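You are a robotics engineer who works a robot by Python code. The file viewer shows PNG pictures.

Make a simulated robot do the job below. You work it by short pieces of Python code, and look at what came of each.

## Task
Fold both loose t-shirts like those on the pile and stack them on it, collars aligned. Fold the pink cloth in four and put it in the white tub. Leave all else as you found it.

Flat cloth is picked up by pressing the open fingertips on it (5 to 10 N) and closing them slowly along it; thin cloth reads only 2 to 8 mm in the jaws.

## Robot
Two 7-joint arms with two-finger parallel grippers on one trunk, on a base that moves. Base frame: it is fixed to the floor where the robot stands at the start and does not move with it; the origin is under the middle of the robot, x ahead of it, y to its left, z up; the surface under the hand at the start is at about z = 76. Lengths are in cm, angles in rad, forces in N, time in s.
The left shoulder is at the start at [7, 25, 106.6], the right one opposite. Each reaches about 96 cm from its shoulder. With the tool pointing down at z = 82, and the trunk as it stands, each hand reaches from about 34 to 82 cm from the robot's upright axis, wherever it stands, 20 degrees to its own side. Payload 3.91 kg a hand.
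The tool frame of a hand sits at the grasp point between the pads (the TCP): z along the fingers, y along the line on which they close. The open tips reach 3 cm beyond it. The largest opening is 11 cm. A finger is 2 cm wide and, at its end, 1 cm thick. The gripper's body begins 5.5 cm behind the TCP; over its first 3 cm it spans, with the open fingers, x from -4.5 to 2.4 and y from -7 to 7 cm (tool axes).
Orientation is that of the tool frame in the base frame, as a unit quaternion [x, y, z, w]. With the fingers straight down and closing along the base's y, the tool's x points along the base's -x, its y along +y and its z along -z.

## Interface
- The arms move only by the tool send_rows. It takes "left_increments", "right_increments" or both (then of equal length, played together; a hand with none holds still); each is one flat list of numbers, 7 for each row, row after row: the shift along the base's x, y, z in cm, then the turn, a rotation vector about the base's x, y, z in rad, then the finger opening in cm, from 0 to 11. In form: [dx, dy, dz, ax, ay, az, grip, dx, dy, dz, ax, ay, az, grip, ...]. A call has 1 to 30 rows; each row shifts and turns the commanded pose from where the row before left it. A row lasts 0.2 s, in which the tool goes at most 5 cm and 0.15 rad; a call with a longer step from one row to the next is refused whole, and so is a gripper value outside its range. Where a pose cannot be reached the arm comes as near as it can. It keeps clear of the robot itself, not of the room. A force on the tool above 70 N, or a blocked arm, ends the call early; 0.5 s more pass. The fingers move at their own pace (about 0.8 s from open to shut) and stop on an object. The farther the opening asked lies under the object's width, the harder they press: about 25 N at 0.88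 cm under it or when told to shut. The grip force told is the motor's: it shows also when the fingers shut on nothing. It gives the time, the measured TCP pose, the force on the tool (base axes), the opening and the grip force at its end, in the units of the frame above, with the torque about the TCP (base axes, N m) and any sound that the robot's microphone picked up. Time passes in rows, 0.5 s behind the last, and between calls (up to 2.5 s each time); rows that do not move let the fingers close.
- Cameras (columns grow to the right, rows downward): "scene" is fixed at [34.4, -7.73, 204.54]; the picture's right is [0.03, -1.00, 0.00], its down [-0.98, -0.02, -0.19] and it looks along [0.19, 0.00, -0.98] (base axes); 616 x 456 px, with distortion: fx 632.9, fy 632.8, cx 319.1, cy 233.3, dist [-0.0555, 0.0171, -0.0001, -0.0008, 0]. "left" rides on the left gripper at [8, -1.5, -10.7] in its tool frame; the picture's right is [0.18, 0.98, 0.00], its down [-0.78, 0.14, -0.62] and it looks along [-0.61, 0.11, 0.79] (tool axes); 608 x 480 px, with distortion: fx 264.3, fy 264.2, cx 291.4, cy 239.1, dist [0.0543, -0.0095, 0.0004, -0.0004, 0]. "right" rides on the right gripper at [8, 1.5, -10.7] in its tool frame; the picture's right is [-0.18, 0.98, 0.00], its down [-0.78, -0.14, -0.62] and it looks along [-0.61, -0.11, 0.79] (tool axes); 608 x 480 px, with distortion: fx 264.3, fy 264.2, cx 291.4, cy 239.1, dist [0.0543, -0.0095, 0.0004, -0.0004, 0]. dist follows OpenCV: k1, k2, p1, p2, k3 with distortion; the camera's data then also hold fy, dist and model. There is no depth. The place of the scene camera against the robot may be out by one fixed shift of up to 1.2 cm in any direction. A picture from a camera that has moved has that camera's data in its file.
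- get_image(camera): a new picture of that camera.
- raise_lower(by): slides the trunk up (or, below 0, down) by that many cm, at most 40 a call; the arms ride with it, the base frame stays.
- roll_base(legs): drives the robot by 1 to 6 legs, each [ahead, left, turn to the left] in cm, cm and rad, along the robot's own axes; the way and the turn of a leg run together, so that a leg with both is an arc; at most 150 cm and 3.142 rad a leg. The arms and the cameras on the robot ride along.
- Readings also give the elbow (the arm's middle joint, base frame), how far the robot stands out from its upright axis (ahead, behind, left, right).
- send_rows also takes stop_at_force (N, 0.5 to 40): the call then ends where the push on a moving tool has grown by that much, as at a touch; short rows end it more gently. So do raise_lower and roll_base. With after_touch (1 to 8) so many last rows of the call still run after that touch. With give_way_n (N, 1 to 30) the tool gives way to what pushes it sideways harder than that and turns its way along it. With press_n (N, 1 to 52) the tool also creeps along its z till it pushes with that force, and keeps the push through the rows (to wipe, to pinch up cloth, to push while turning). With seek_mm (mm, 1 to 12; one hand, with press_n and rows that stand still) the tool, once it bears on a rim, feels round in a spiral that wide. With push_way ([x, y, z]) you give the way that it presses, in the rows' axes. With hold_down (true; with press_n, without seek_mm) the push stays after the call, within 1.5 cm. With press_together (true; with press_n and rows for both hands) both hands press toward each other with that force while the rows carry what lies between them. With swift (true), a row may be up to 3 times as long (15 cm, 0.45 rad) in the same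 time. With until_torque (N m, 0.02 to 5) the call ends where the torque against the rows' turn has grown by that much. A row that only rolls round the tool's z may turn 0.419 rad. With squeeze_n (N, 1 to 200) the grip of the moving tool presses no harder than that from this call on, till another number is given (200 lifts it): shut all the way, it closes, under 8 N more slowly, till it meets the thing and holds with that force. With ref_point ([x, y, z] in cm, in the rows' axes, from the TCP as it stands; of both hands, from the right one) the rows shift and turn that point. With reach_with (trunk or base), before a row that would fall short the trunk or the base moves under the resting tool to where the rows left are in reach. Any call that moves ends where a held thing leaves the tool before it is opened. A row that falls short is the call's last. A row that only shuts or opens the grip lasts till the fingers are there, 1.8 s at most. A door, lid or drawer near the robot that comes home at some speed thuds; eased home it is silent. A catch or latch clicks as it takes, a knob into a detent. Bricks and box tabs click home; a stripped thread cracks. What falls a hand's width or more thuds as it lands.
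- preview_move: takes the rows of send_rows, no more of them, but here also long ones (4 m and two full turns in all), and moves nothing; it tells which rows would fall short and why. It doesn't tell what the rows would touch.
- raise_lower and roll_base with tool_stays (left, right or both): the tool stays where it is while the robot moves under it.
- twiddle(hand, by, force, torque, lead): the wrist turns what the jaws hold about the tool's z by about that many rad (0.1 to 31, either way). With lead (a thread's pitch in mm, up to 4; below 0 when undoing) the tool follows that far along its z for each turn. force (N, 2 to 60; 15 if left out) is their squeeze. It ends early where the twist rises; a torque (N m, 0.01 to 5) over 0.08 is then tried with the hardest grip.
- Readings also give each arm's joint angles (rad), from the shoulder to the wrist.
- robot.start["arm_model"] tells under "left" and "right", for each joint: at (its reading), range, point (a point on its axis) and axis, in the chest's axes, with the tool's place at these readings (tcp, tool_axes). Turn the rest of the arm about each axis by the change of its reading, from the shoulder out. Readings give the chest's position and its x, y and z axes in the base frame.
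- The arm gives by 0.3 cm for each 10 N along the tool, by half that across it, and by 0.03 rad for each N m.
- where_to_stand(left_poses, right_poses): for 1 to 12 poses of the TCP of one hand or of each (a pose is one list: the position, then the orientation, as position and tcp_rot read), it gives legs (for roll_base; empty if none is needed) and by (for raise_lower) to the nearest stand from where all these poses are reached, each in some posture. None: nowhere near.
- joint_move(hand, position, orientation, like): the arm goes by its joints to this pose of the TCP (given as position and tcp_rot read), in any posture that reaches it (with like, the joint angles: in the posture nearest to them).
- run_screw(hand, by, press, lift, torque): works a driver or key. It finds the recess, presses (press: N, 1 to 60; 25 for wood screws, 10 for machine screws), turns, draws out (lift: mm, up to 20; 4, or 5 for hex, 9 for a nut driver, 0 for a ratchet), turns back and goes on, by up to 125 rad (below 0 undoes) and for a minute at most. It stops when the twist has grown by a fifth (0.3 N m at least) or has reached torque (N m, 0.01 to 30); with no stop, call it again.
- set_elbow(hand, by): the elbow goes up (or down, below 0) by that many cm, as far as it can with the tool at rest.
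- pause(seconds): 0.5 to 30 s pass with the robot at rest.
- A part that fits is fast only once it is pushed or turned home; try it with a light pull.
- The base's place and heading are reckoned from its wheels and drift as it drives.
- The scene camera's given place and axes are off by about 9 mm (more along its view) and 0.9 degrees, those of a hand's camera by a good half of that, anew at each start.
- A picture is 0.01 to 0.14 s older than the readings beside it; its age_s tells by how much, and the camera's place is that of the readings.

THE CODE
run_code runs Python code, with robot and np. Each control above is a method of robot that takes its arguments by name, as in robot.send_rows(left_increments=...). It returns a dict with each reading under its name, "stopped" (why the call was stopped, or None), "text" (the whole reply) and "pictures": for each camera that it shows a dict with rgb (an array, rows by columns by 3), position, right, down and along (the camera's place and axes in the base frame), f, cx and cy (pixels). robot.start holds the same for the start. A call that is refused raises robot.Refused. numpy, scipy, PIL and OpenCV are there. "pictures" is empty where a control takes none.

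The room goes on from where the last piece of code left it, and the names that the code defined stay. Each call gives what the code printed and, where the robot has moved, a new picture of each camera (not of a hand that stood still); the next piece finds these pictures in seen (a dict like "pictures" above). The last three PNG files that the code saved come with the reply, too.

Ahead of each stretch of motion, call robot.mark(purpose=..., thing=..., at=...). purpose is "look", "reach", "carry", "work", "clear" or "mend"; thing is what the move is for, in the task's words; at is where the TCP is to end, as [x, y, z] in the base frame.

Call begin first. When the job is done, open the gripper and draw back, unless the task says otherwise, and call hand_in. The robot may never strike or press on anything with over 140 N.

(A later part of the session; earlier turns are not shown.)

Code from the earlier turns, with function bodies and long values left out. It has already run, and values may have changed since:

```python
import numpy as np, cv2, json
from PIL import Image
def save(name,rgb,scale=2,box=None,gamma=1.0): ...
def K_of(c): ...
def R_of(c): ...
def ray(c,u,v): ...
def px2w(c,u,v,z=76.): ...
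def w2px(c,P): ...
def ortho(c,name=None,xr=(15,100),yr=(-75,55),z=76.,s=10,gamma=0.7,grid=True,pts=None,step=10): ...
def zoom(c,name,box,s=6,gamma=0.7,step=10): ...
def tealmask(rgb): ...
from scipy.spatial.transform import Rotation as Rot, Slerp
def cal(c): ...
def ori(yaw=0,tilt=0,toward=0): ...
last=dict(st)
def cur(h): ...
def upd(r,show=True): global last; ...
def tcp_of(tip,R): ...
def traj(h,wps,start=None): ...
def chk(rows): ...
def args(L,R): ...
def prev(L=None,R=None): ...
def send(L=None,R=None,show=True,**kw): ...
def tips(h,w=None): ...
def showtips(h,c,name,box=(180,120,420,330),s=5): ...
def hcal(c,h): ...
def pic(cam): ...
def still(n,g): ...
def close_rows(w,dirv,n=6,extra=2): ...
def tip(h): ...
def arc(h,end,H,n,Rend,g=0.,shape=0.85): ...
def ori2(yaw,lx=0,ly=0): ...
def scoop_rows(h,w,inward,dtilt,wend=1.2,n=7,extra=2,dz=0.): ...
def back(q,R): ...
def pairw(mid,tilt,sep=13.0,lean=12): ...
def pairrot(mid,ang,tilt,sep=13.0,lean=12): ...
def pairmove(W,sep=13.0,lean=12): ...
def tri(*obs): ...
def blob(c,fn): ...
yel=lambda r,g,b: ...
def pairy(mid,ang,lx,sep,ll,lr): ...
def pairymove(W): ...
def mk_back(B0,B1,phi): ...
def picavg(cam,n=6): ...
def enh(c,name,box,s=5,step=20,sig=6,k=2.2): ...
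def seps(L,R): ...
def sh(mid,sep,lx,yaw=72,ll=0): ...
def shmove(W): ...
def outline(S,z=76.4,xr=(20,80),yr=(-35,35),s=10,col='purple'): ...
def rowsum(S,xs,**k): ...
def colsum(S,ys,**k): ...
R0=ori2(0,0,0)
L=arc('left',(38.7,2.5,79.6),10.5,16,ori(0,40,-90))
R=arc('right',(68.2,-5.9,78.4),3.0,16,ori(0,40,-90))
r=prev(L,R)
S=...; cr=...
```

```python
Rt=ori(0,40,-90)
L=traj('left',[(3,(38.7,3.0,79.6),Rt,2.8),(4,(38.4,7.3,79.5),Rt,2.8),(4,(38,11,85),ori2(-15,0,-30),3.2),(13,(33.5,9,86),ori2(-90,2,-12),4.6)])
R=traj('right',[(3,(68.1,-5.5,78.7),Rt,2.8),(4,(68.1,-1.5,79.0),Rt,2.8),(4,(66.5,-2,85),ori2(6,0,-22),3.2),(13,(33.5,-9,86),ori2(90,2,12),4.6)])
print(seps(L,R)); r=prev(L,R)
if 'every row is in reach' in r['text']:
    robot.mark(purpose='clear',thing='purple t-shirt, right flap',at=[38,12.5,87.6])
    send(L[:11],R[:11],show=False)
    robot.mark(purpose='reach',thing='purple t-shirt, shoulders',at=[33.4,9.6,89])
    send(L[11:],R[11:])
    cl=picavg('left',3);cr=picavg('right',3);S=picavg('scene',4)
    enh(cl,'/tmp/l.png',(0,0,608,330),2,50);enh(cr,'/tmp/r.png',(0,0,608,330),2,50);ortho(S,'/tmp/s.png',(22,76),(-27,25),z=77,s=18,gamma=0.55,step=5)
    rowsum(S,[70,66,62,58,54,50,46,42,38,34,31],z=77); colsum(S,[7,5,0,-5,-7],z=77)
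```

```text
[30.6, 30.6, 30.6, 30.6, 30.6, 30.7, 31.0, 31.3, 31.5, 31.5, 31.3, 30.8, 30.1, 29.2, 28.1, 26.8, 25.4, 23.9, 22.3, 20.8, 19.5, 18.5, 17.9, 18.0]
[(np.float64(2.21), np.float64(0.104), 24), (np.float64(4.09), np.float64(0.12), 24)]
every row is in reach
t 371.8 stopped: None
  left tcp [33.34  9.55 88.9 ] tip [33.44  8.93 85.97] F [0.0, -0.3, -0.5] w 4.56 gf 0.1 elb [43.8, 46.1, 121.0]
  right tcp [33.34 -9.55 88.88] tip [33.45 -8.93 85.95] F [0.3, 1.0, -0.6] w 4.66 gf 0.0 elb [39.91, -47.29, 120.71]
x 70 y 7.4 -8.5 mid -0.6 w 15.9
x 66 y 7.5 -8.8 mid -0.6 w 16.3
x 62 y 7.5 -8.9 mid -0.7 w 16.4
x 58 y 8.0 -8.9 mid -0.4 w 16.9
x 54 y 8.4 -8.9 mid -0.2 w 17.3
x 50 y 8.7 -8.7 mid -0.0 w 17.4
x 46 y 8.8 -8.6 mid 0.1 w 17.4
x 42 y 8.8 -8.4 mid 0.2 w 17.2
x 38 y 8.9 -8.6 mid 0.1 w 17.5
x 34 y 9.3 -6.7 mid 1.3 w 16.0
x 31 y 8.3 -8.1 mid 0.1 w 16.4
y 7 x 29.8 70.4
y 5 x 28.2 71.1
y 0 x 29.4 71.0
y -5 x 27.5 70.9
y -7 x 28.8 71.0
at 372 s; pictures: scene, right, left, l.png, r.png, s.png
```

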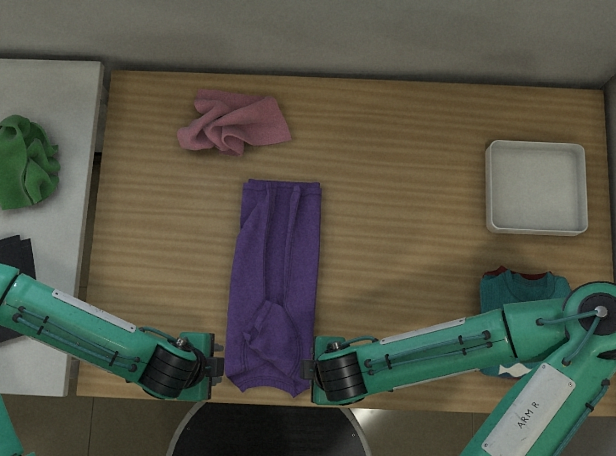

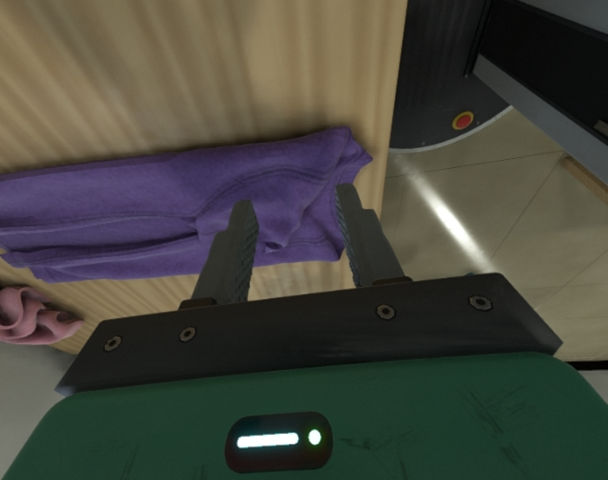

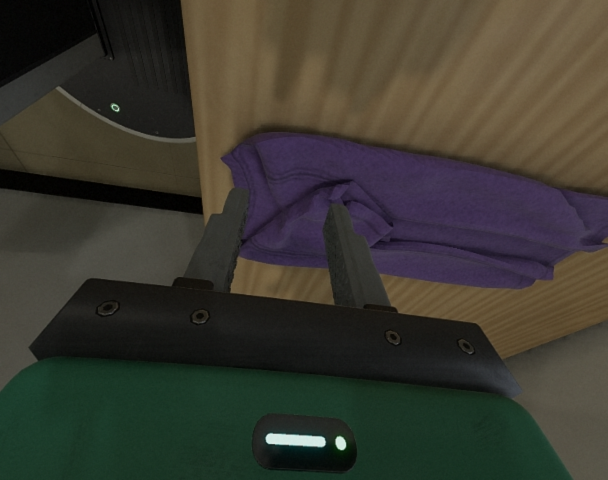

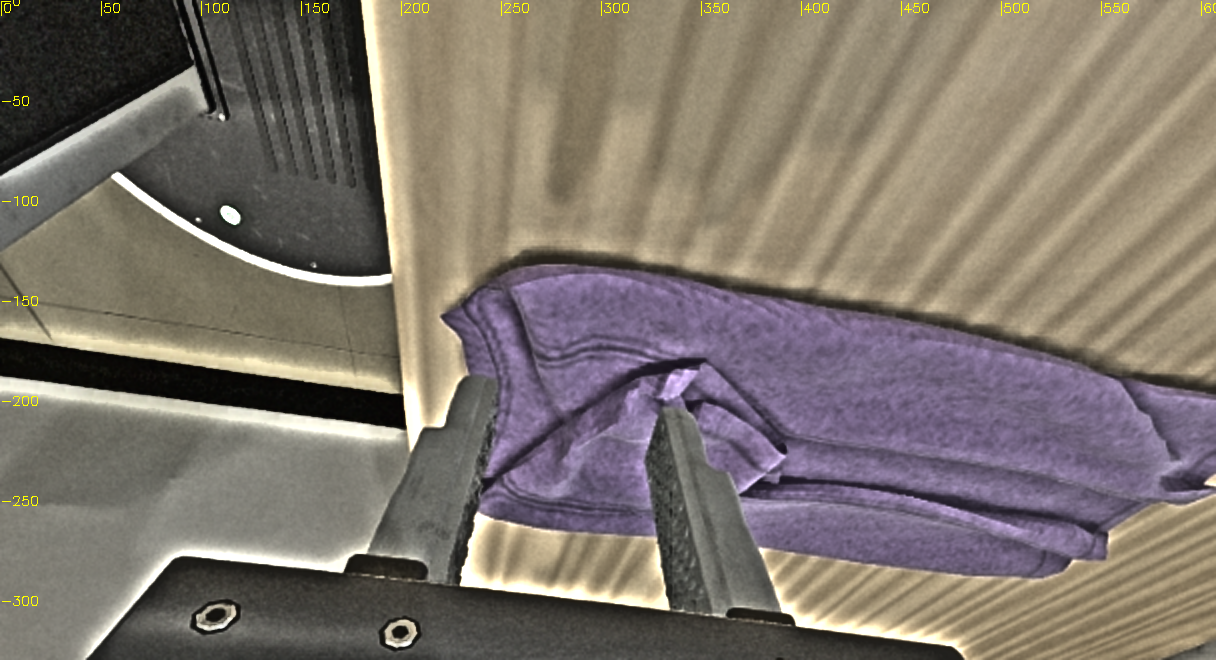

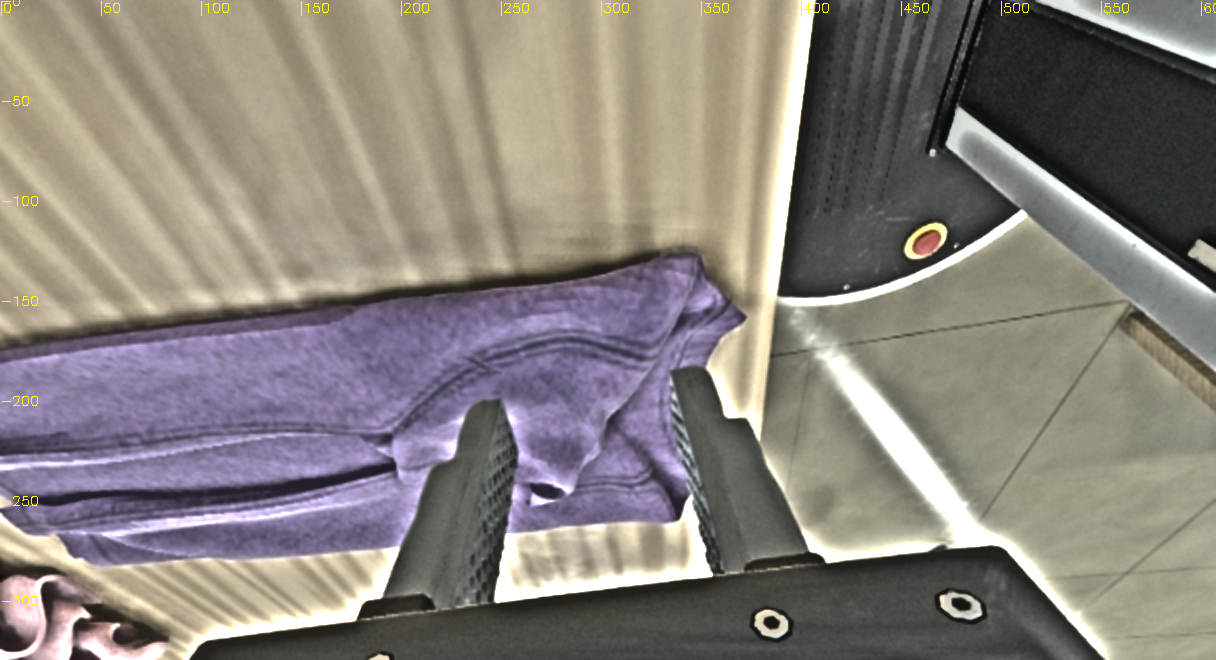

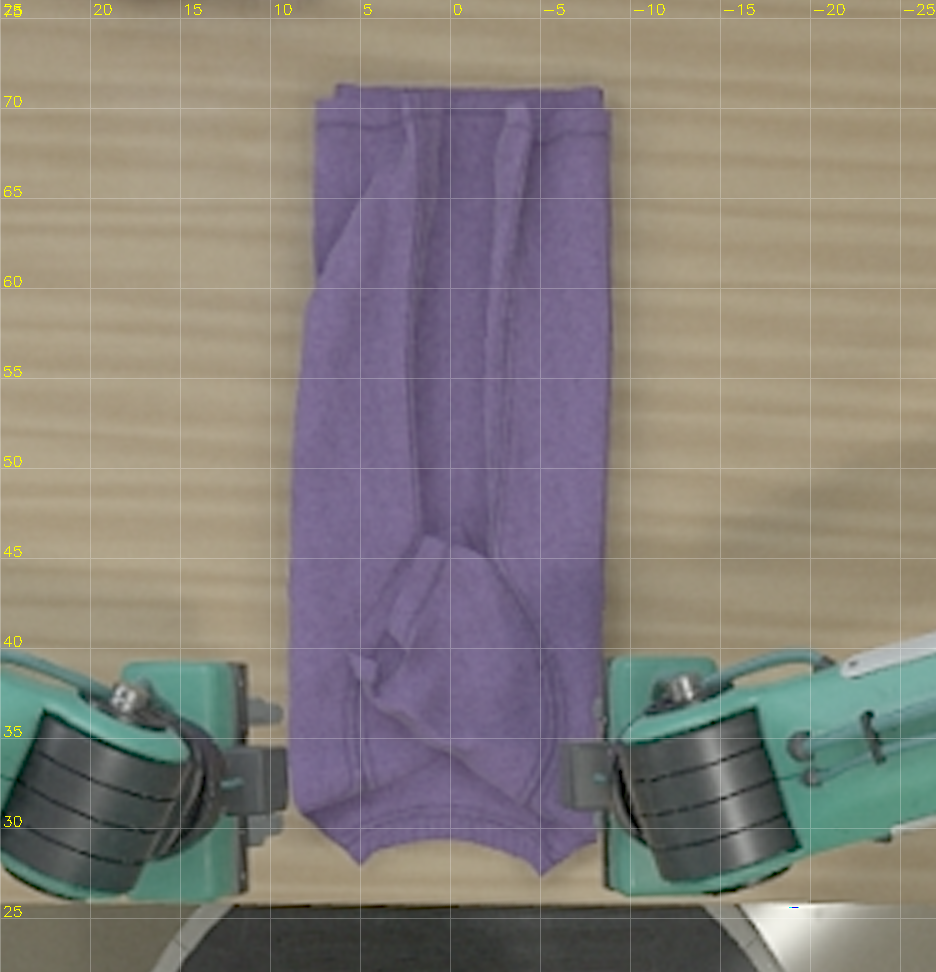

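```python
Rl=ori2(-90,4,-10);Rr=ori2(90,4,10)
L=traj('left',[(4,(31.2,7.2,80.3),Rl,4.6),(4,(31.0,7.1,77.2),Rl,4.6)])
R=traj('right',[(4,(30.3,-7.0,80.3),Rr,4.6),(4,(30.0,-6.8,77.2),Rr,4.6)])
r=prev(L,R)
if 'every row is in reach' in r['text']:
    robot.mark(purpose='reach',thing='purple t-shirt, pinch the shoulders',at=[32.8,7.6,79.3])
    send(L,R)
    cl=picavg('left',2);cr=picavg('right',2)
    a=np.hstack([enh(cl,None,(170,100,420,300),2,20),enh(cr,None,(170,100,420,300),2,20)])
    send(np.vstack([still(5,4.6),close_rows(4.6,(1,0,0),extra=3)]),np.vstack([still(5,4.6),close_rows(4.6,(1,0,0),extra=3)]),press_n=7)
    cl=picavg('left',3);cr=picavg('right',3)
    b=np.hstack([enh(cl,None,(170,100,420,300),2,20),enh(cr,None,(170,100,420,300),2,20)])
    Image.fromarray(np.vstack([a,b])).save('/tmp/l.png')
```

```text
[(np.float64(1.97), np.float64(0.012), 8), (np.float64(2.13), np.float64(0.012), 8)]
every row is in reach
t 373.8 stopped: None
  left tcp [30.82  7.7  80.11] tip [31.02  7.17 77.16] F [-0.3, -0.1, -0.5] w 4.56 gf 0.1 elb [45.5, 41.32, 112.81]
  right tcp [29.85 -7.35 80.17] tip [30.06 -6.82 77.23] F [-0.2, 0.7, -0.7] w 4.66 gf 0.1 elb [42.69, -42.19, 111.91]
t 376.8 stopped: None
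  left tcp [32.79  7.48 79.35] tip [33.    6.94 76.41] F [-2.3, -0.8, 6.9] w 0.77 gf 7.6 elb [45.4, 41.7, 113.08]
  right tcp [31.89 -7.16 79.42] tip [32.1  -6.61 76.48] F [-1.9, 1.1, 6.5] w 0.7 gf 7.6 elb [42.61, -42.59, 112.3]
at 377 s; pictures: scene, right, left, l.png
```

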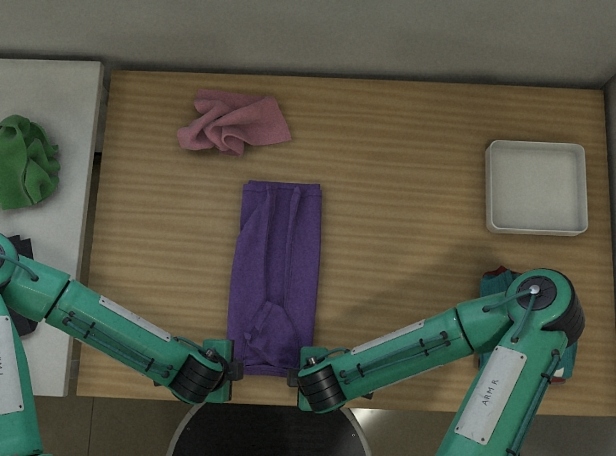

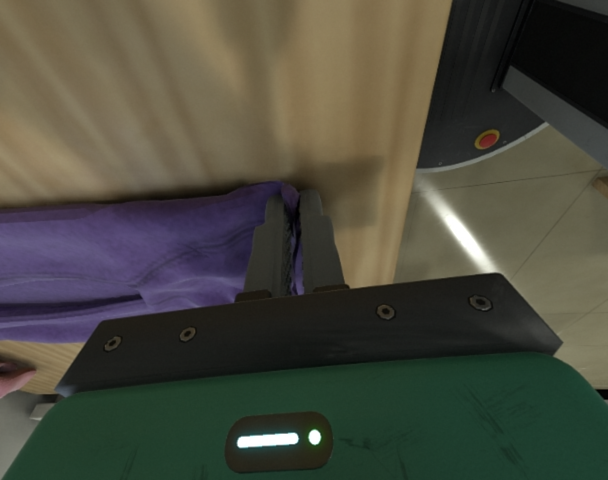

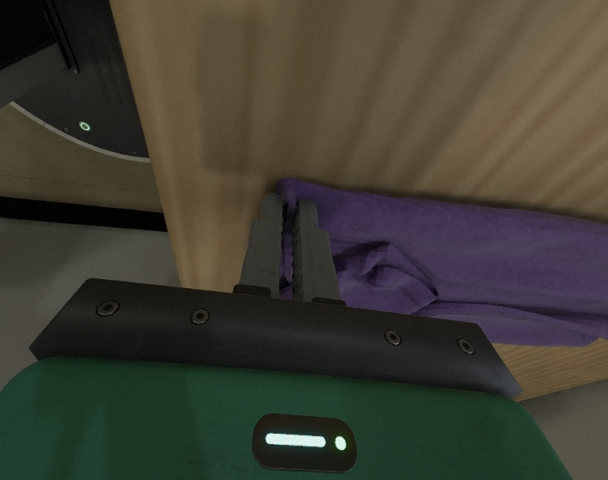

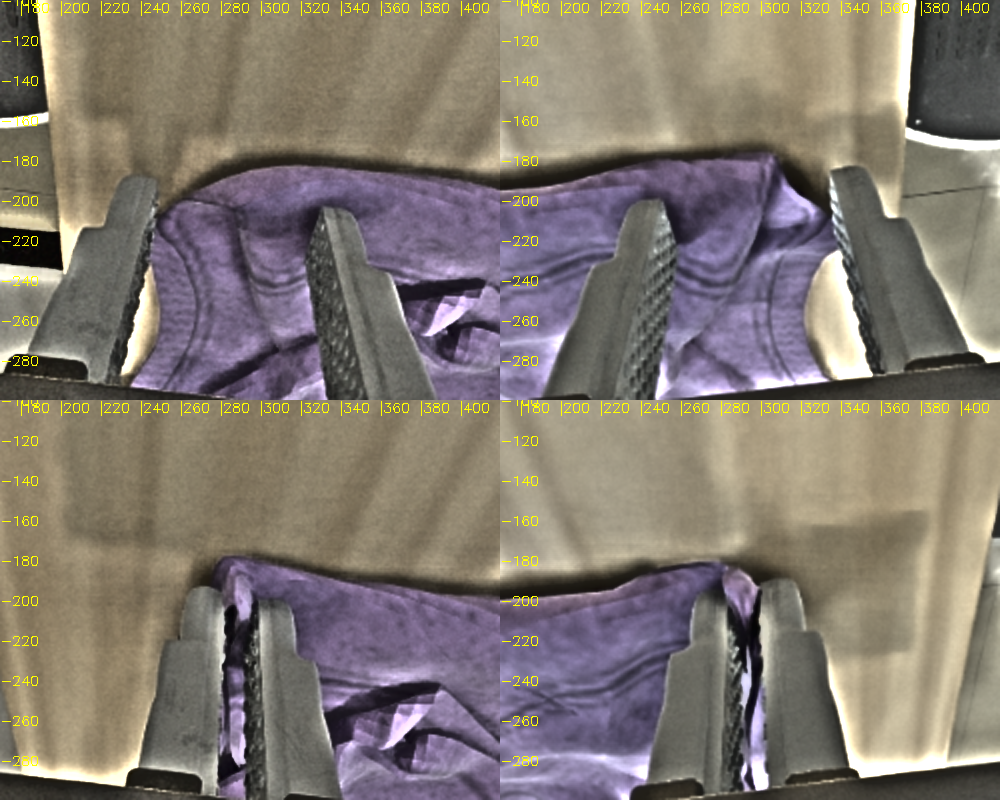

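```python
L=arc('left',(65.8,6.55,79.8),13.5,21,ori2(-90,-28,-10)); R=arc('right',(66.1,-7.05,79.8),13.5,21,ori2(90,-28,10))
print(seps(L,R)); r=prev(L,R)
if 'every row is in reach' in r['text']:
    robot.mark(purpose='work',thing='purple t-shirt, fold in half',at=[67.2,7.1,82.4])
    send(L,R)
    cl=picavg('left',3);cr=picavg('right',3);S=picavg('scene',4)
    enh(cl,'/tmp/l.png',(0,0,608,330),2,50);enh(cr,'/tmp/r.png',(0,0,608,330),2,50);ortho(S,'/tmp/s.png',(40,80),(-20,20),z=78,s=22,gamma=0.55,step=5)
    rowsum(S,[62,58,54,52],z=77.5); colsum(S,[7,5,0,-5,-7],z=77.5)
```

```text
[13.6, 13.6, 13.6, 13.6, 13.6, 13.6, 13.6, 13.6, 13.6, 13.6, 13.6, 13.6, 13.6, 13.6, 13.6, 13.6, 13.6, 13.6, 13.6, 13.6, 13.6]
[(np.float64(2.63), np.float64(0.033), 21), (np.float64(2.72), np.float64(0.033), 21)]
every row is in reach
t 381.6 stopped: None
  left tcp [67.29  7.01 82.13] tip [65.91  6.5  79.51] F [-0.5, 0.0, -0.5] w 0.65 gf 4.9 elb [47.59, 31.3, 111.4]
  right tcp [67.54 -7.56 82.15] tip [66.16 -7.04 79.54] F [1.0, 1.6, -0.5] w 0.46 gf 25.0 elb [47.2, -30.33, 112.3]
x 62 y 7.5 -8.9 mid -0.7 w 16.4
x 58 y 8.6 -9.1 mid -0.2 w 17.7
x 54 y 8.9 -9.0 mid -0.1 w 17.9
x 52 y 8.9 -8.9 mid 0.0 w 17.8
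y 7 x 50.8 65.4
y 5 x 50.6 70.7
y 0 x 50.4 70.6
y -5 x 50.4 70.5
y -7 x 50.5 65.9
at 382 s; pictures: scene, right, left, l.png, r.png, s.png
```

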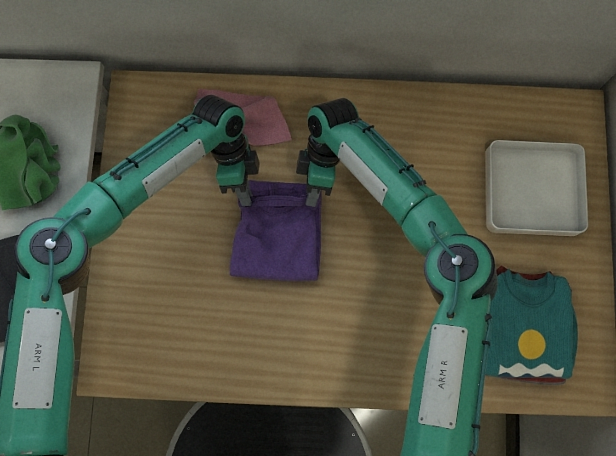

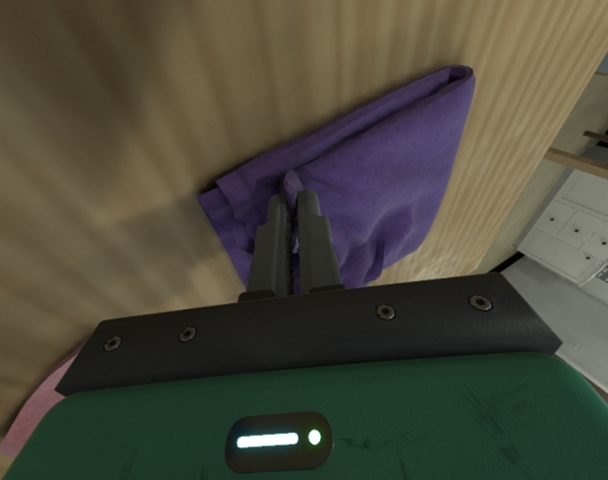

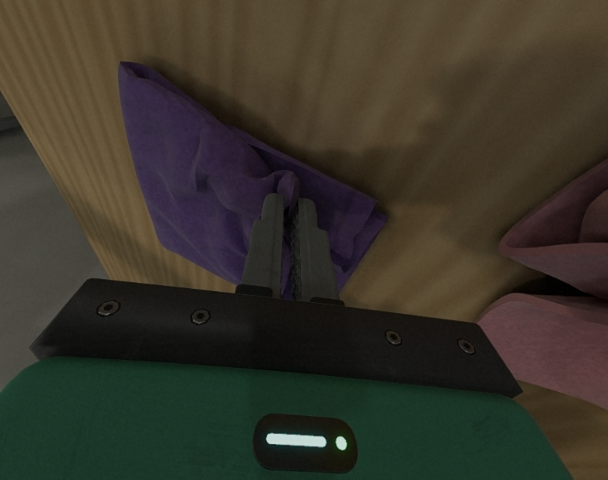

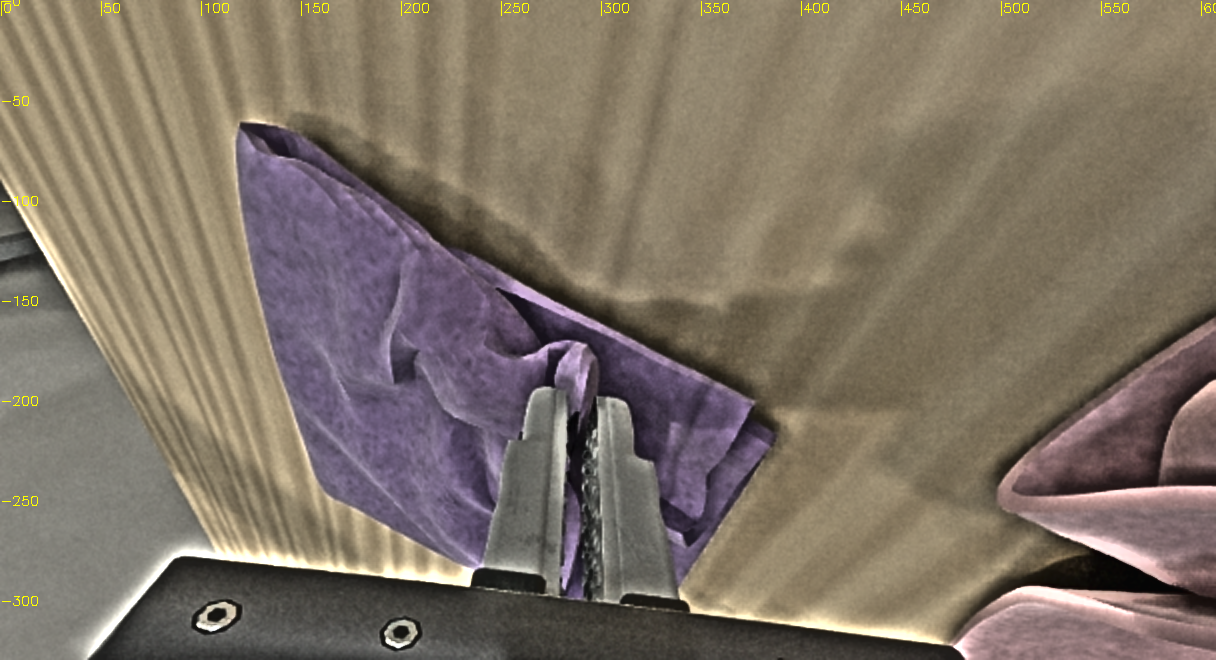

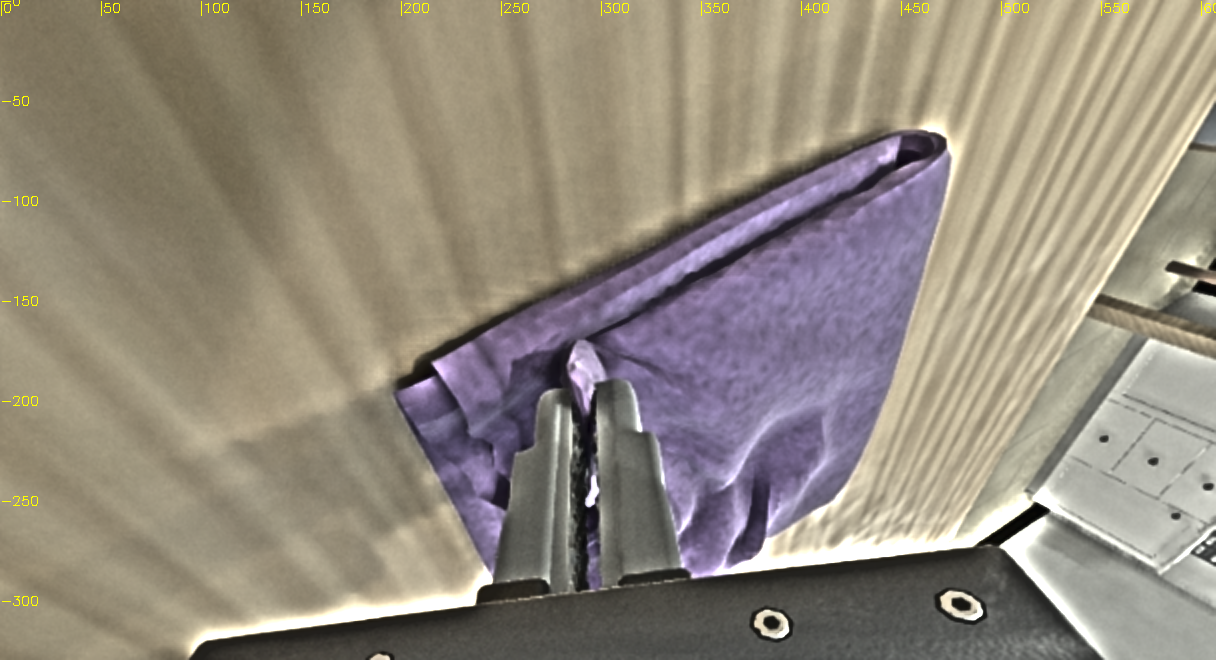

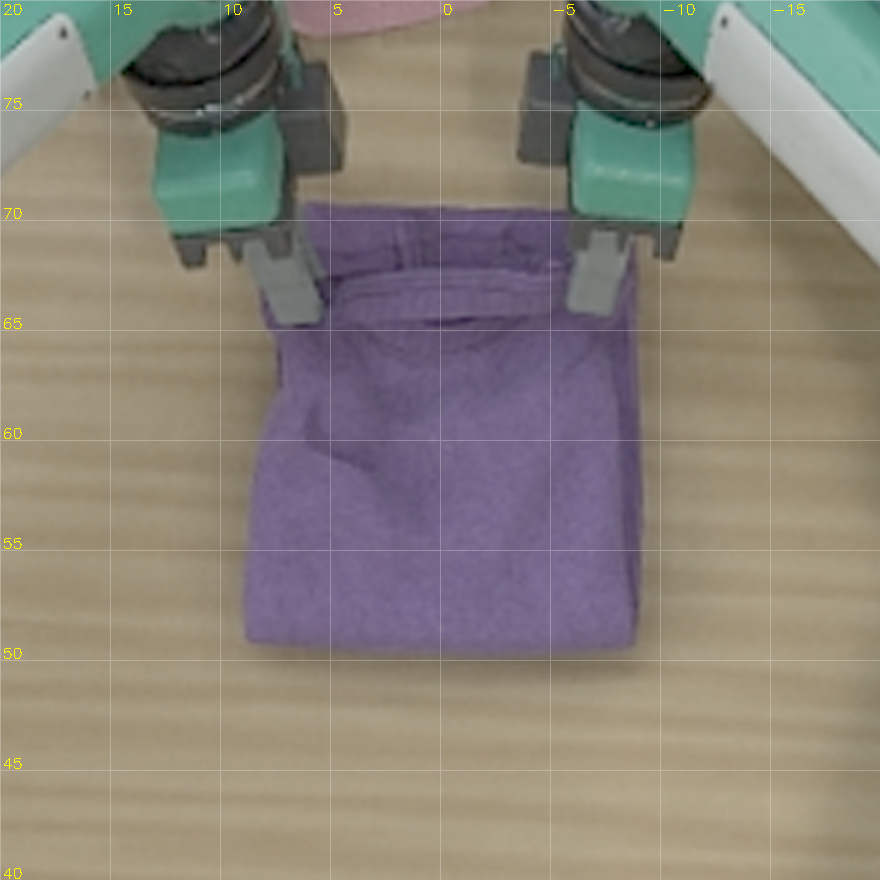

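```python
Rl=ori2(-90,-28,-10);Rr=ori2(90,-28,10)
L=traj('left',[(3,(66.9,6.7,79.6),Rl,0),(3,(67.2,6.7,79.6),Rl,2.8),(4,(71.0,6.8,79.3),ori2(-90,-20,-10),2.8),(6,(70.5,9.0,86),ori2(-90,-8,-12),4.8)])
R=traj('right',[(3,(66.5,-7.3,79.6),Rr,0),(3,(66.8,-7.3,79.6),Rr,2.8),(4,(70.7,-7.3,79.3),ori2(90,-20,10),2.8),(6,(70.3,-9.5,86),ori2(90,-8,12),4.8)])
r=prev(L,R)
if 'every row is in reach' in r['text']:
    robot.mark(purpose='work',thing='purple t-shirt, smooth the collar end flat',at=[70.9,9.6,88.9])
    send(L,R)
    cl=picavg('left',4);cr=picavg('right',4);S=picavg('scene',4)
    enh(cl,'/tmp/l.png',(0,0,608,330),2,50);enh(cr,'/tmp/r.png',(0,0,608,330),2,50);ortho(S,'/tmp/s.png',(40,80),(-20,20),z=78,s=22,gamma=0.55,step=5)
    rowsum(S,[68,66,62,58,54,52],z=77.5); colsum(S,[7,5,0,-5,-7],z=77.5)
```

```text
[(np.float64(1.9), np.float64(0.035), 16), (np.float64(1.89), np.float64(0.035), 16)]
every row is in reach
t 385.8 stopped: None
  left tcp [70.86  9.62 88.94] tip [70.44  9.01 86.03] F [-0.3, -0.1, -0.7] w 4.85 gf 0.0 elb [47.09, 37.91, 118.31]
  right tcp [ 70.71 -10.23  88.87] tip [70.29 -9.62 85.96] F [0.4, 1.2, -0.2] w 4.75 gf 0.1 elb [45.8, -36.88, 118.8]
x 68 y 8.1 -8.9 mid -0.4 w 17.0
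x 66 y 7.9 -8.9 mid -0.5 w 16.8
x 62 y 8.1 -9.0 mid -0.4 w 17.1
x 58 y 8.6 -9.1 mid -0.2 w 17.7
x 54 y 8.8 -9.0 mid -0.1 w 17.8
x 52 y 8.8 -8.9 mid -0.0 w 17.7
y 7 x 51.0 69.8
y 5 x 50.8 71.3
y 0 x 50.5 70.8
y -5 x 50.5 71.2
y -7 x 50.6 70.6
at 386 s; pictures: scene, right, left, l.png, r.png, s.png
```

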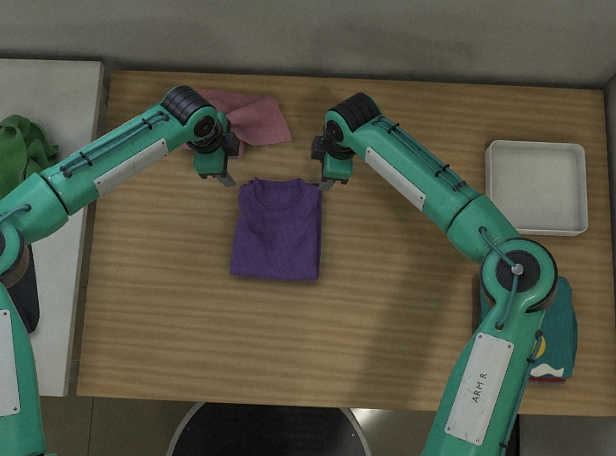

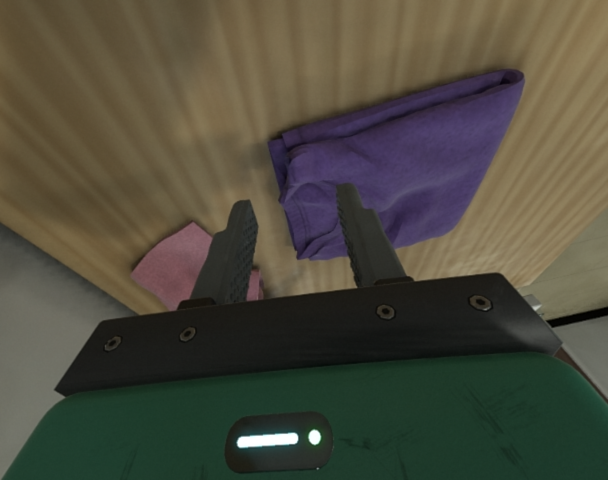

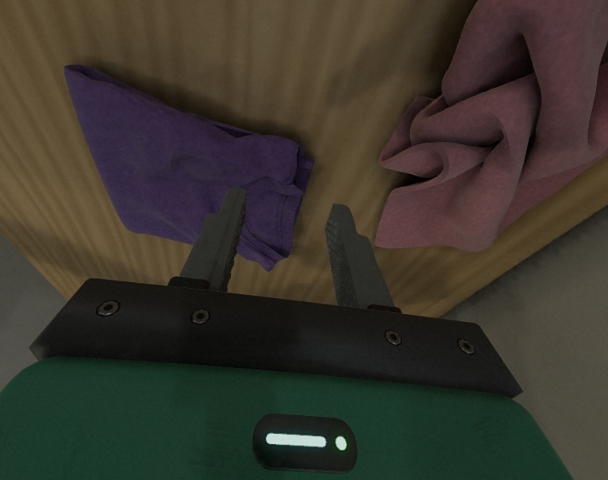

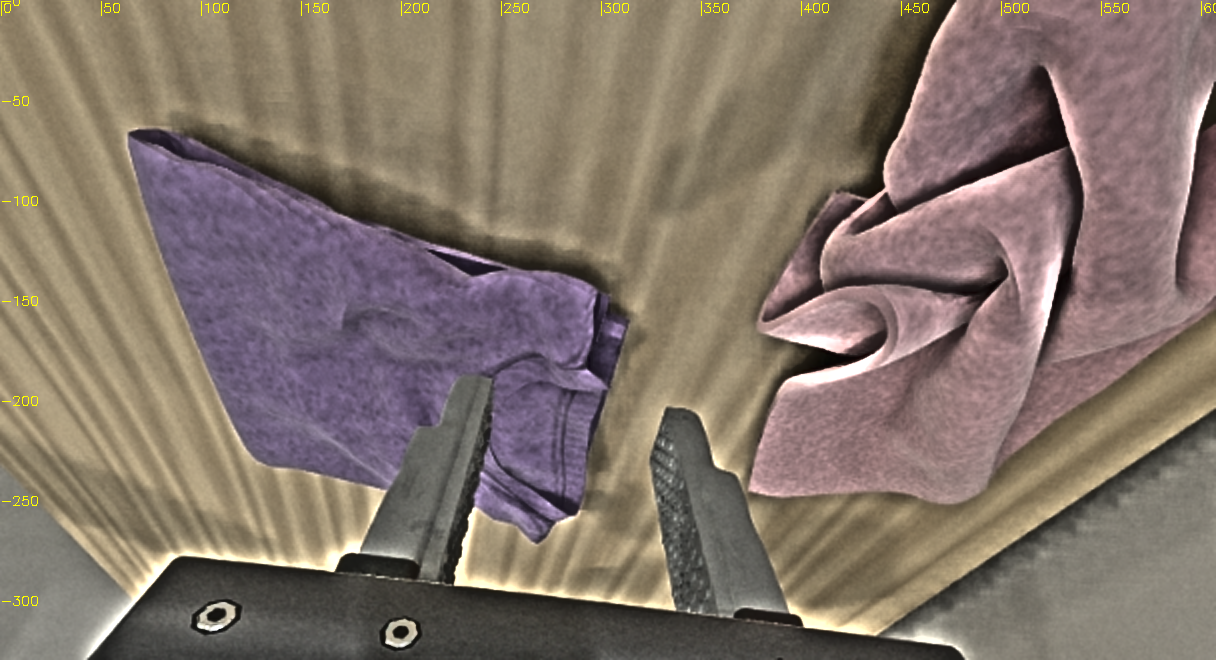

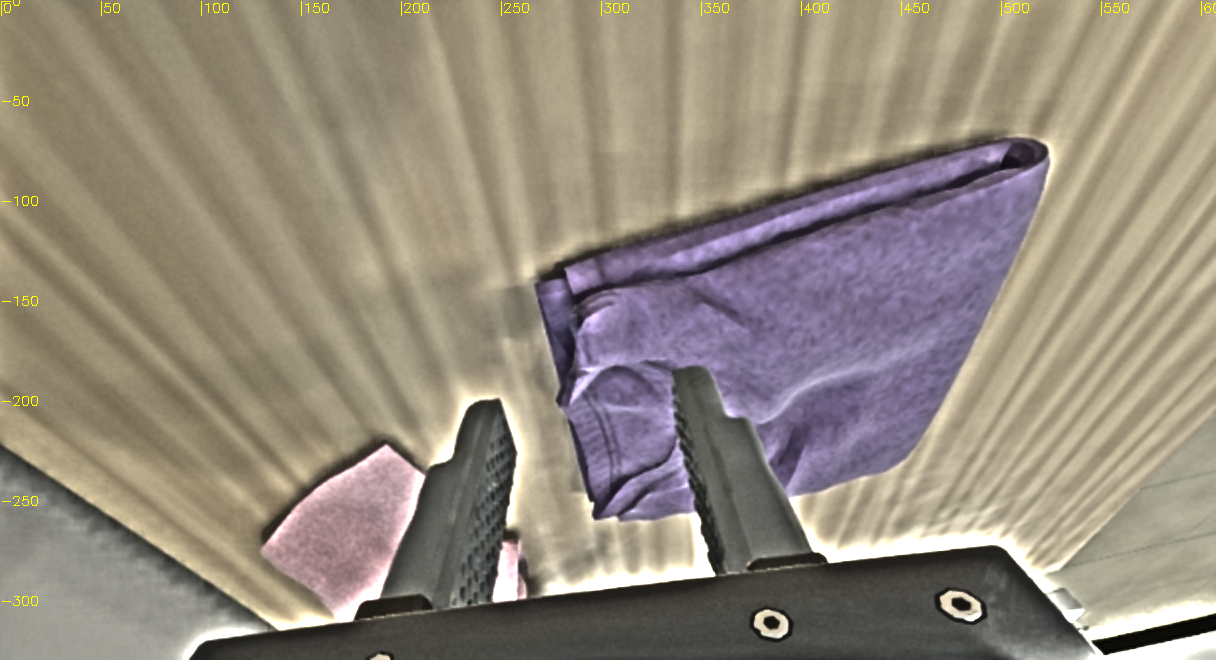

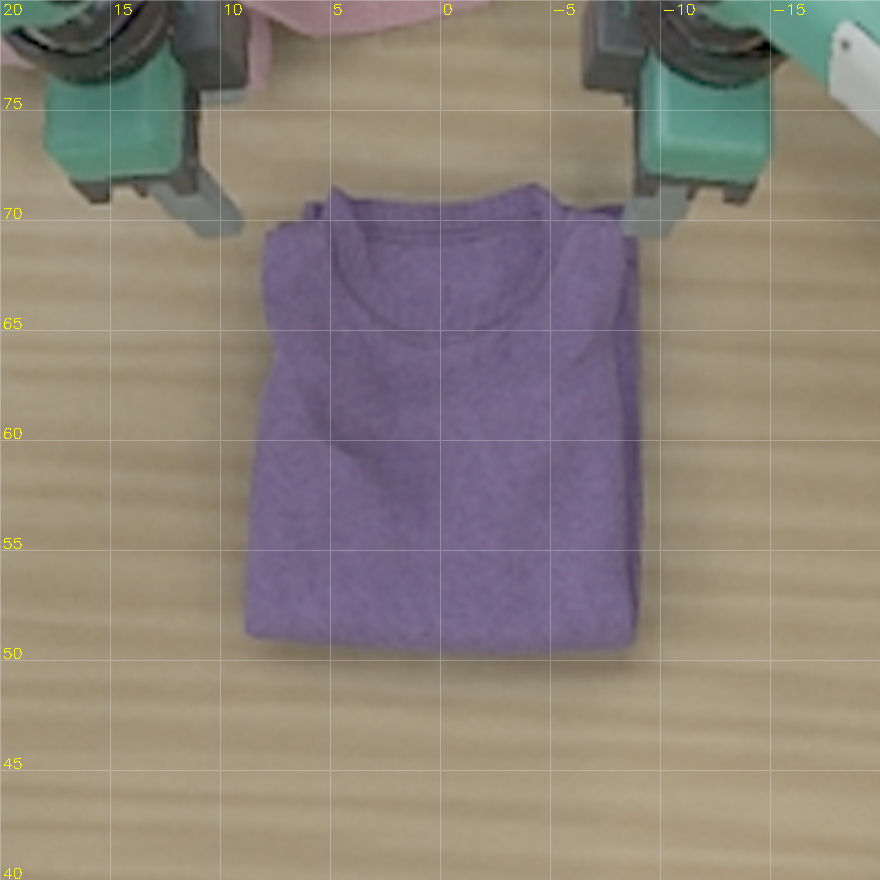

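```python
print([px2w(cl,u,v,z).round(1).tolist() for u,v,z in [(313,159,76.6),(303,146,77.2),(298,145,78)]],[px2w(cr,u,v,z).round(1).tolist() for u,v,z in [(268,141,76.6),(283,133,77.2),(289,148,78.5)]])
print(tri((cl,303,193),(cr,297,258)),tri((cl,289,256),(cr,279,201)))
print(last['text'].split('robot x')[1][:60])
```

```text
[[71.3, 7.0, 76.6], [70.2, 8.3, 77.2], [69.8, 8.7, 78.0]] [[70.9, -9.0, 76.6], [69.6, -9.7, 77.2], [69.4, -9.0, 78.5]]
(array([71.1,  4.9, 78.9]), [0.04, 0.04]) (array([71.4, -4.4, 79. ]), [0.12, 0.12])
, y, heading: [1.32, 2.46, -0.003]
stands out: [78.0, 29.0,
at 386 s; pictures: none, as the robot has not moved
```

```python
Rl=ori2(-90,-8,-10);Rr=ori2(90,-8,10)
L=traj('left',[(4,(69.4,6.3,81.0),Rl,4.8),(4,(69.15,6.1,77.7),Rl,4.8)])
R=traj('right',[(4,(69.2,-6.9,81.0),Rr,4.8),(4,(68.9,-6.7,77.7),Rr,4.8)])
r=prev(L,R)
if 'every row is in reach' in r['text']:
    robot.mark(purpose='reach',thing='folded purple t-shirt, far end',at=[69.5,6.6,79.8])
    send(L,R)
    send(still(6,4.8),still(6,4.8),press_n=8)
    cl=picavg('left',2);cr=picavg('right',2)
    a=np.hstack([enh(cl,None,(170,100,420,300),2,20),enh(cr,None,(170,100,420,300),2,20)])
    Image.fromarray(a).save('/tmp/l.png')
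```

```text
[(np.float64(1.77), np.float64(0.008), 8), (np.float64(1.75), np.float64(0.008), 8)]
every row is in reach
t 387.9 stopped: None
  left tcp [69.64  6.67 80.62] tip [69.23  6.13 77.7 ] F [-0.3, 0.0, -0.2] w 4.85 gf 0.1 elb [47.58, 34.3, 113.6]
  right tcp [69.37 -7.19 80.57] tip [68.96 -6.66 77.65] F [0.5, 0.9, -0.5] w 4.75 gf 0.2 elb [46.7, -33.72, 114.42]
t 389.8 stopped: None
  left tcp [69.23  6.39 79.33] tip [68.82  5.86 76.4 ] F [-5.9, 2.1, 11.7] w 4.68 gf 0.1 elb [47.5, 33.89, 112.6]
  right tcp [69.14 -7.02 79.54] tip [68.74 -6.5  76.61] F [0.3, -1.5, 7.4] w 4.75 gf 0.0 elb [46.7, -33.22, 113.6]
at 390 s; pictures: scene, right, left, l.png
```

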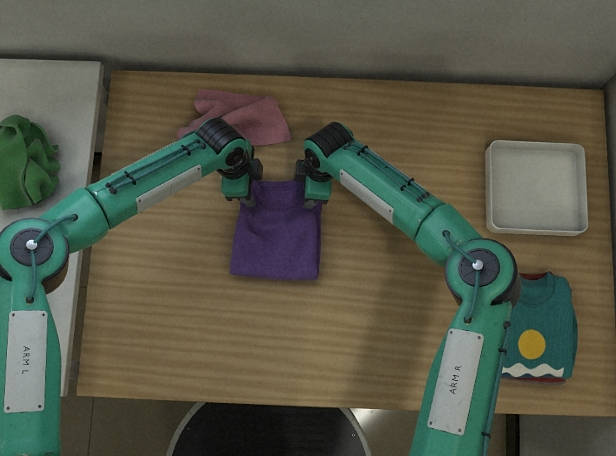

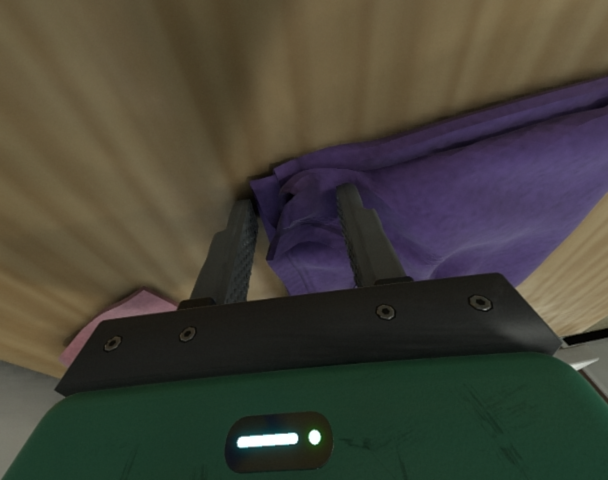

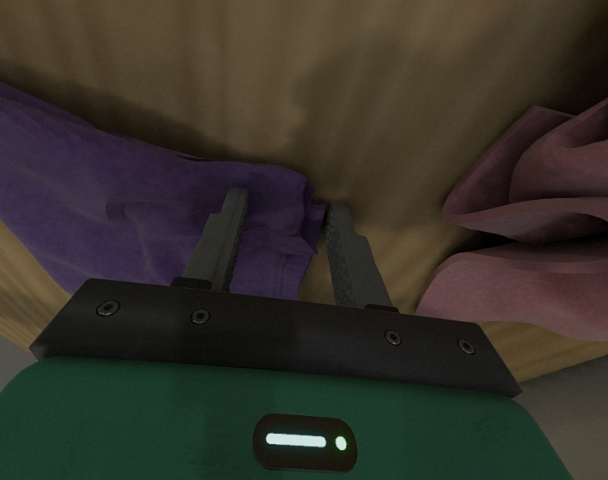

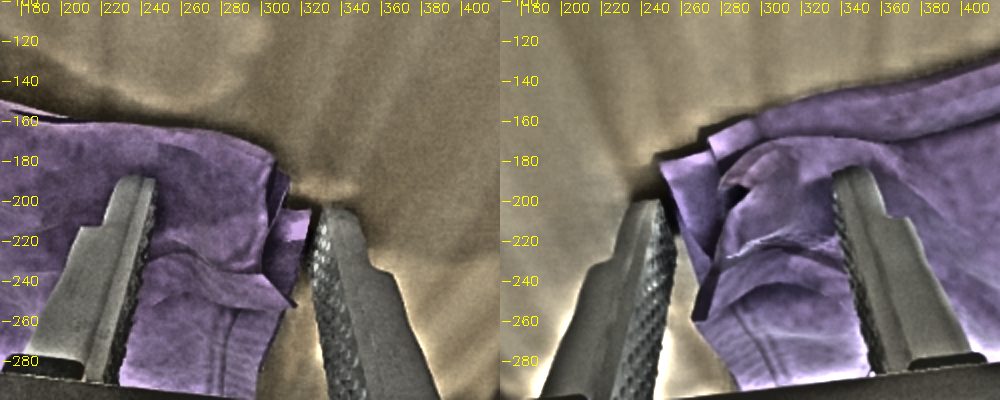

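```python
L=scoop_rows('left',4.8,(-1,0,0),8,extra=3);R=scoop_rows('right',4.8,(-1,0,0),8,extra=3)
robot.mark(purpose='reach',thing='folded purple t-shirt, pinch all layers',at=[67.9,6.4,79.3])
send(L,R,press_n=7)
cl=picavg('left',2);cr=picavg('right',2)
a=np.hstack([enh(cl,None,(170,100,420,300),2,20),enh(cr,None,(170,100,420,300),2,20)])
Image.fromarray(a).save('/tmp/l.png')
```

```text
t 392.2 stopped: None
  left tcp [68.11  6.39 79.18] tip [67.28  5.86 76.35] F [1.2, 0.7, 6.8] w 0.77 gf 22.3 elb [47.5, 32.78, 111.39]
  right tcp [67.88 -6.88 79.51] tip [67.06 -6.36 76.67] F [2.4, 1.3, 6.5] w 0.82 gf 24.8 elb [46.8, -32.2, 112.5]
at 392 s; pictures: scene, right, left, l.png
```

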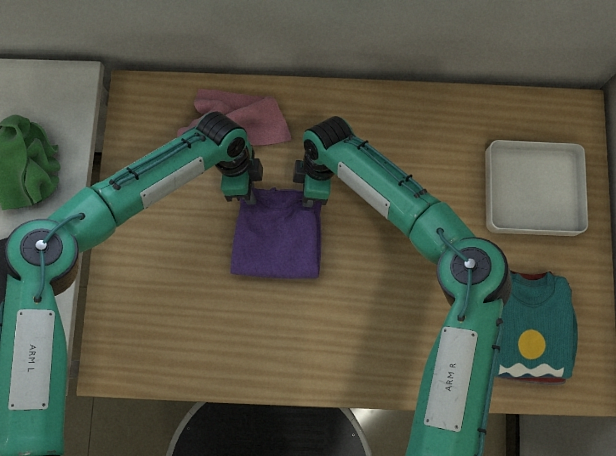

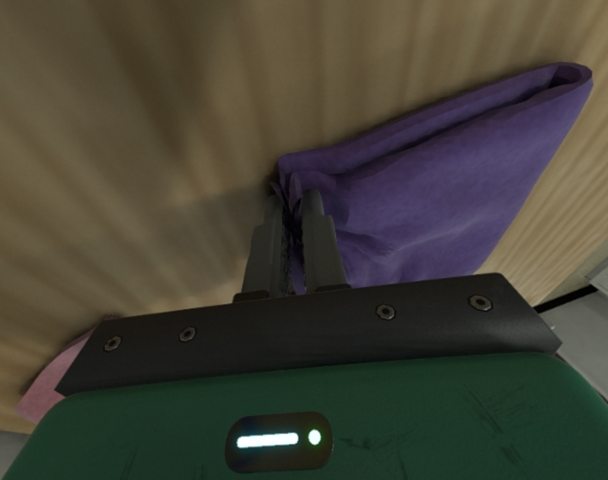

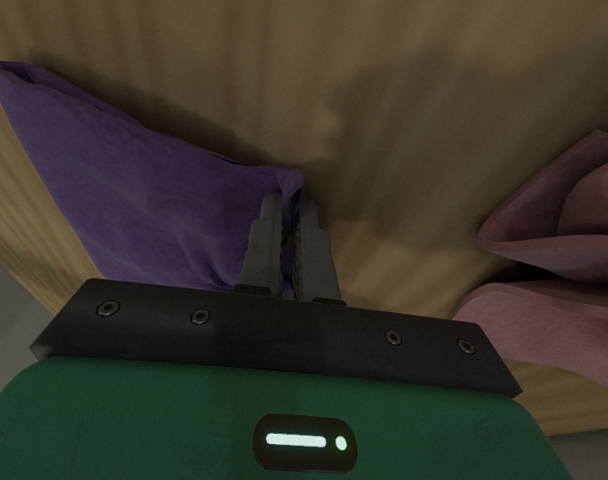

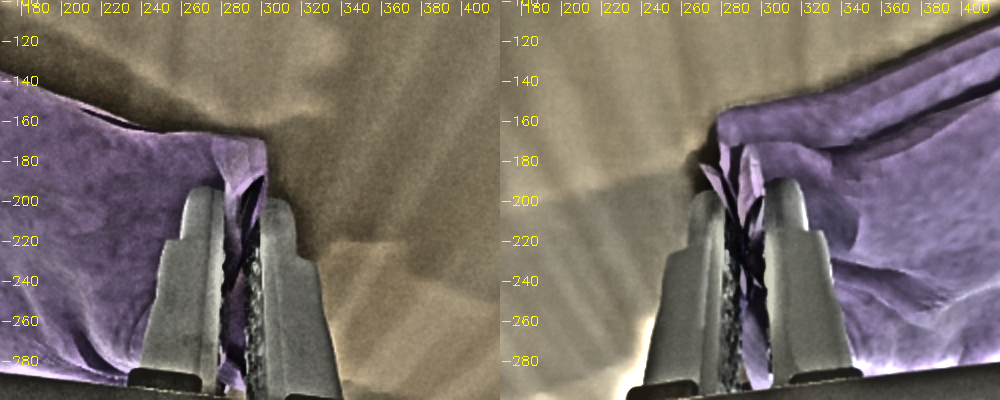

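```python
B=(1.32,2.46); back=mk_back(B,B,-30)
sep=12.3
def PB(mid,ang,lx,ll,lr):
    a,b=pairy(mid,ang,lx,sep,ll,lr); return back(*a),back(*b)
a1=pairy((64,-0.3,85.5),0,-20,sep,10,10); a2=pairy((59,-5,97),6,-25,sep,13,7); a3=PB((35,-49.9,102.5),-2.6,-30,22,-4)
Lc=traj('left',[(7,*a1[0],0),(7,*a2[0],0),(11,*a3[0],0)]);Rc=traj('right',[(7,*a1[1],0),(7,*a2[1],0),(11,*a3[1],0)])
print(seps(Lc,Rc)); r=prev(Lc,Rc)
# rest of the way, coarse, as seen from the present stand
Wd=[(37.5,98.6,-33),(42.5,94.4,-33),(46.8,89.2,-33),(49.2,84.6,-33),(54,84.6,-16),(52,92,-16)]
P=[PB((x,-50,z),-2.6,lx,22,-4) for x,z,lx in Wd]
L2=traj('left',[(2,*a1[0],0),(2,*a2[0],0),(3,*a3[0],0)]+[(2,*p[0],0) for p in P]);R2=traj('right',[(2,*a1[1],0),(2,*a2[1],0),(3,*a3[1],0)]+[(2,*p[1],0) for p in P])
r2=prev(L2,R2)
```

```text
[12.2, 12.2, 12.2, 12.2, 12.3, 12.3, 12.3, 12.3, 12.3, 12.3, 12.3, 12.3, 12.3, 12.3, 12.3, 12.4, 12.4, 12.4, 12.4, 12.5, 12.5, 12.4, 12.4, 12.4, 12.3]
[(np.float64(2.66), np.float64(0.043), 25), (np.float64(2.43), np.float64(0.045), 25)]
every row is in reach
[(np.float64(9.78), np.float64(0.158), 19), (np.float64(8.92), np.float64(0.167), 19)]
every row is in reach
at 392 s; pictures: scene
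```

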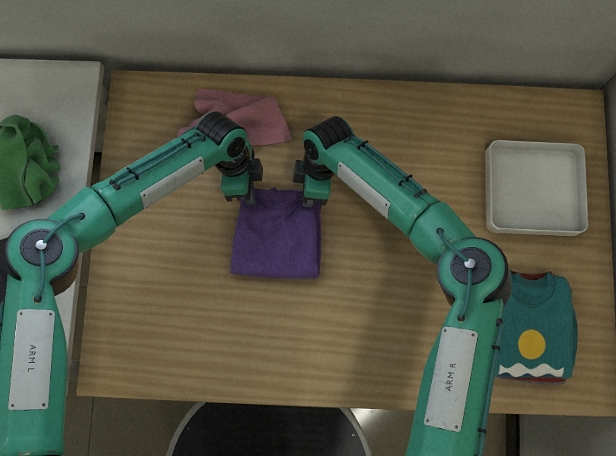

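```python
robot.mark(purpose='carry',thing='folded purple t-shirt, to the pile',at=[57,-26,105])
r=send(Lc,Rc)
cl=picavg('left',3);cr=picavg('right',3);S=picavg('scene',3)
e=np.array(r['right_elbow']); print('elbow after turn',Rot.from_euler('z',-30,degrees=True).apply(e-[*B,0])+[*B,0])
a=np.hstack([enh(cl,None,(50,0,550,310),1,50),enh(cr,None,(50,0,550,310),1,50)]);Image.fromarray(a).save('/tmp/l.png')
ortho(S,'/tmp/s.png',(25,70),(-70,-10),z=82,s=16,gamma=0.55,step=5)
```

```text
t 397.8 stopped: None
  left tcp [ 54.56 -18.99 104.6 ] tip [ 53.84 -20.62 102.19] F [0.3, -1.0, -0.8] w 0.72 gf 21.5 elb [48.1, 26.69, 124.4]
  right tcp [ 60.64 -30.63 104.74] tip [ 59.42 -31.51 102.14] F [0.6, 1.9, -0.6] w 0.77 gf 23.2 elb [38.7, -46.71, 128.91]
elbow after turn [  9.10702959 -58.8124691  128.91      ]
at 399 s; pictures: scene, right, left, l.png, s.png
```

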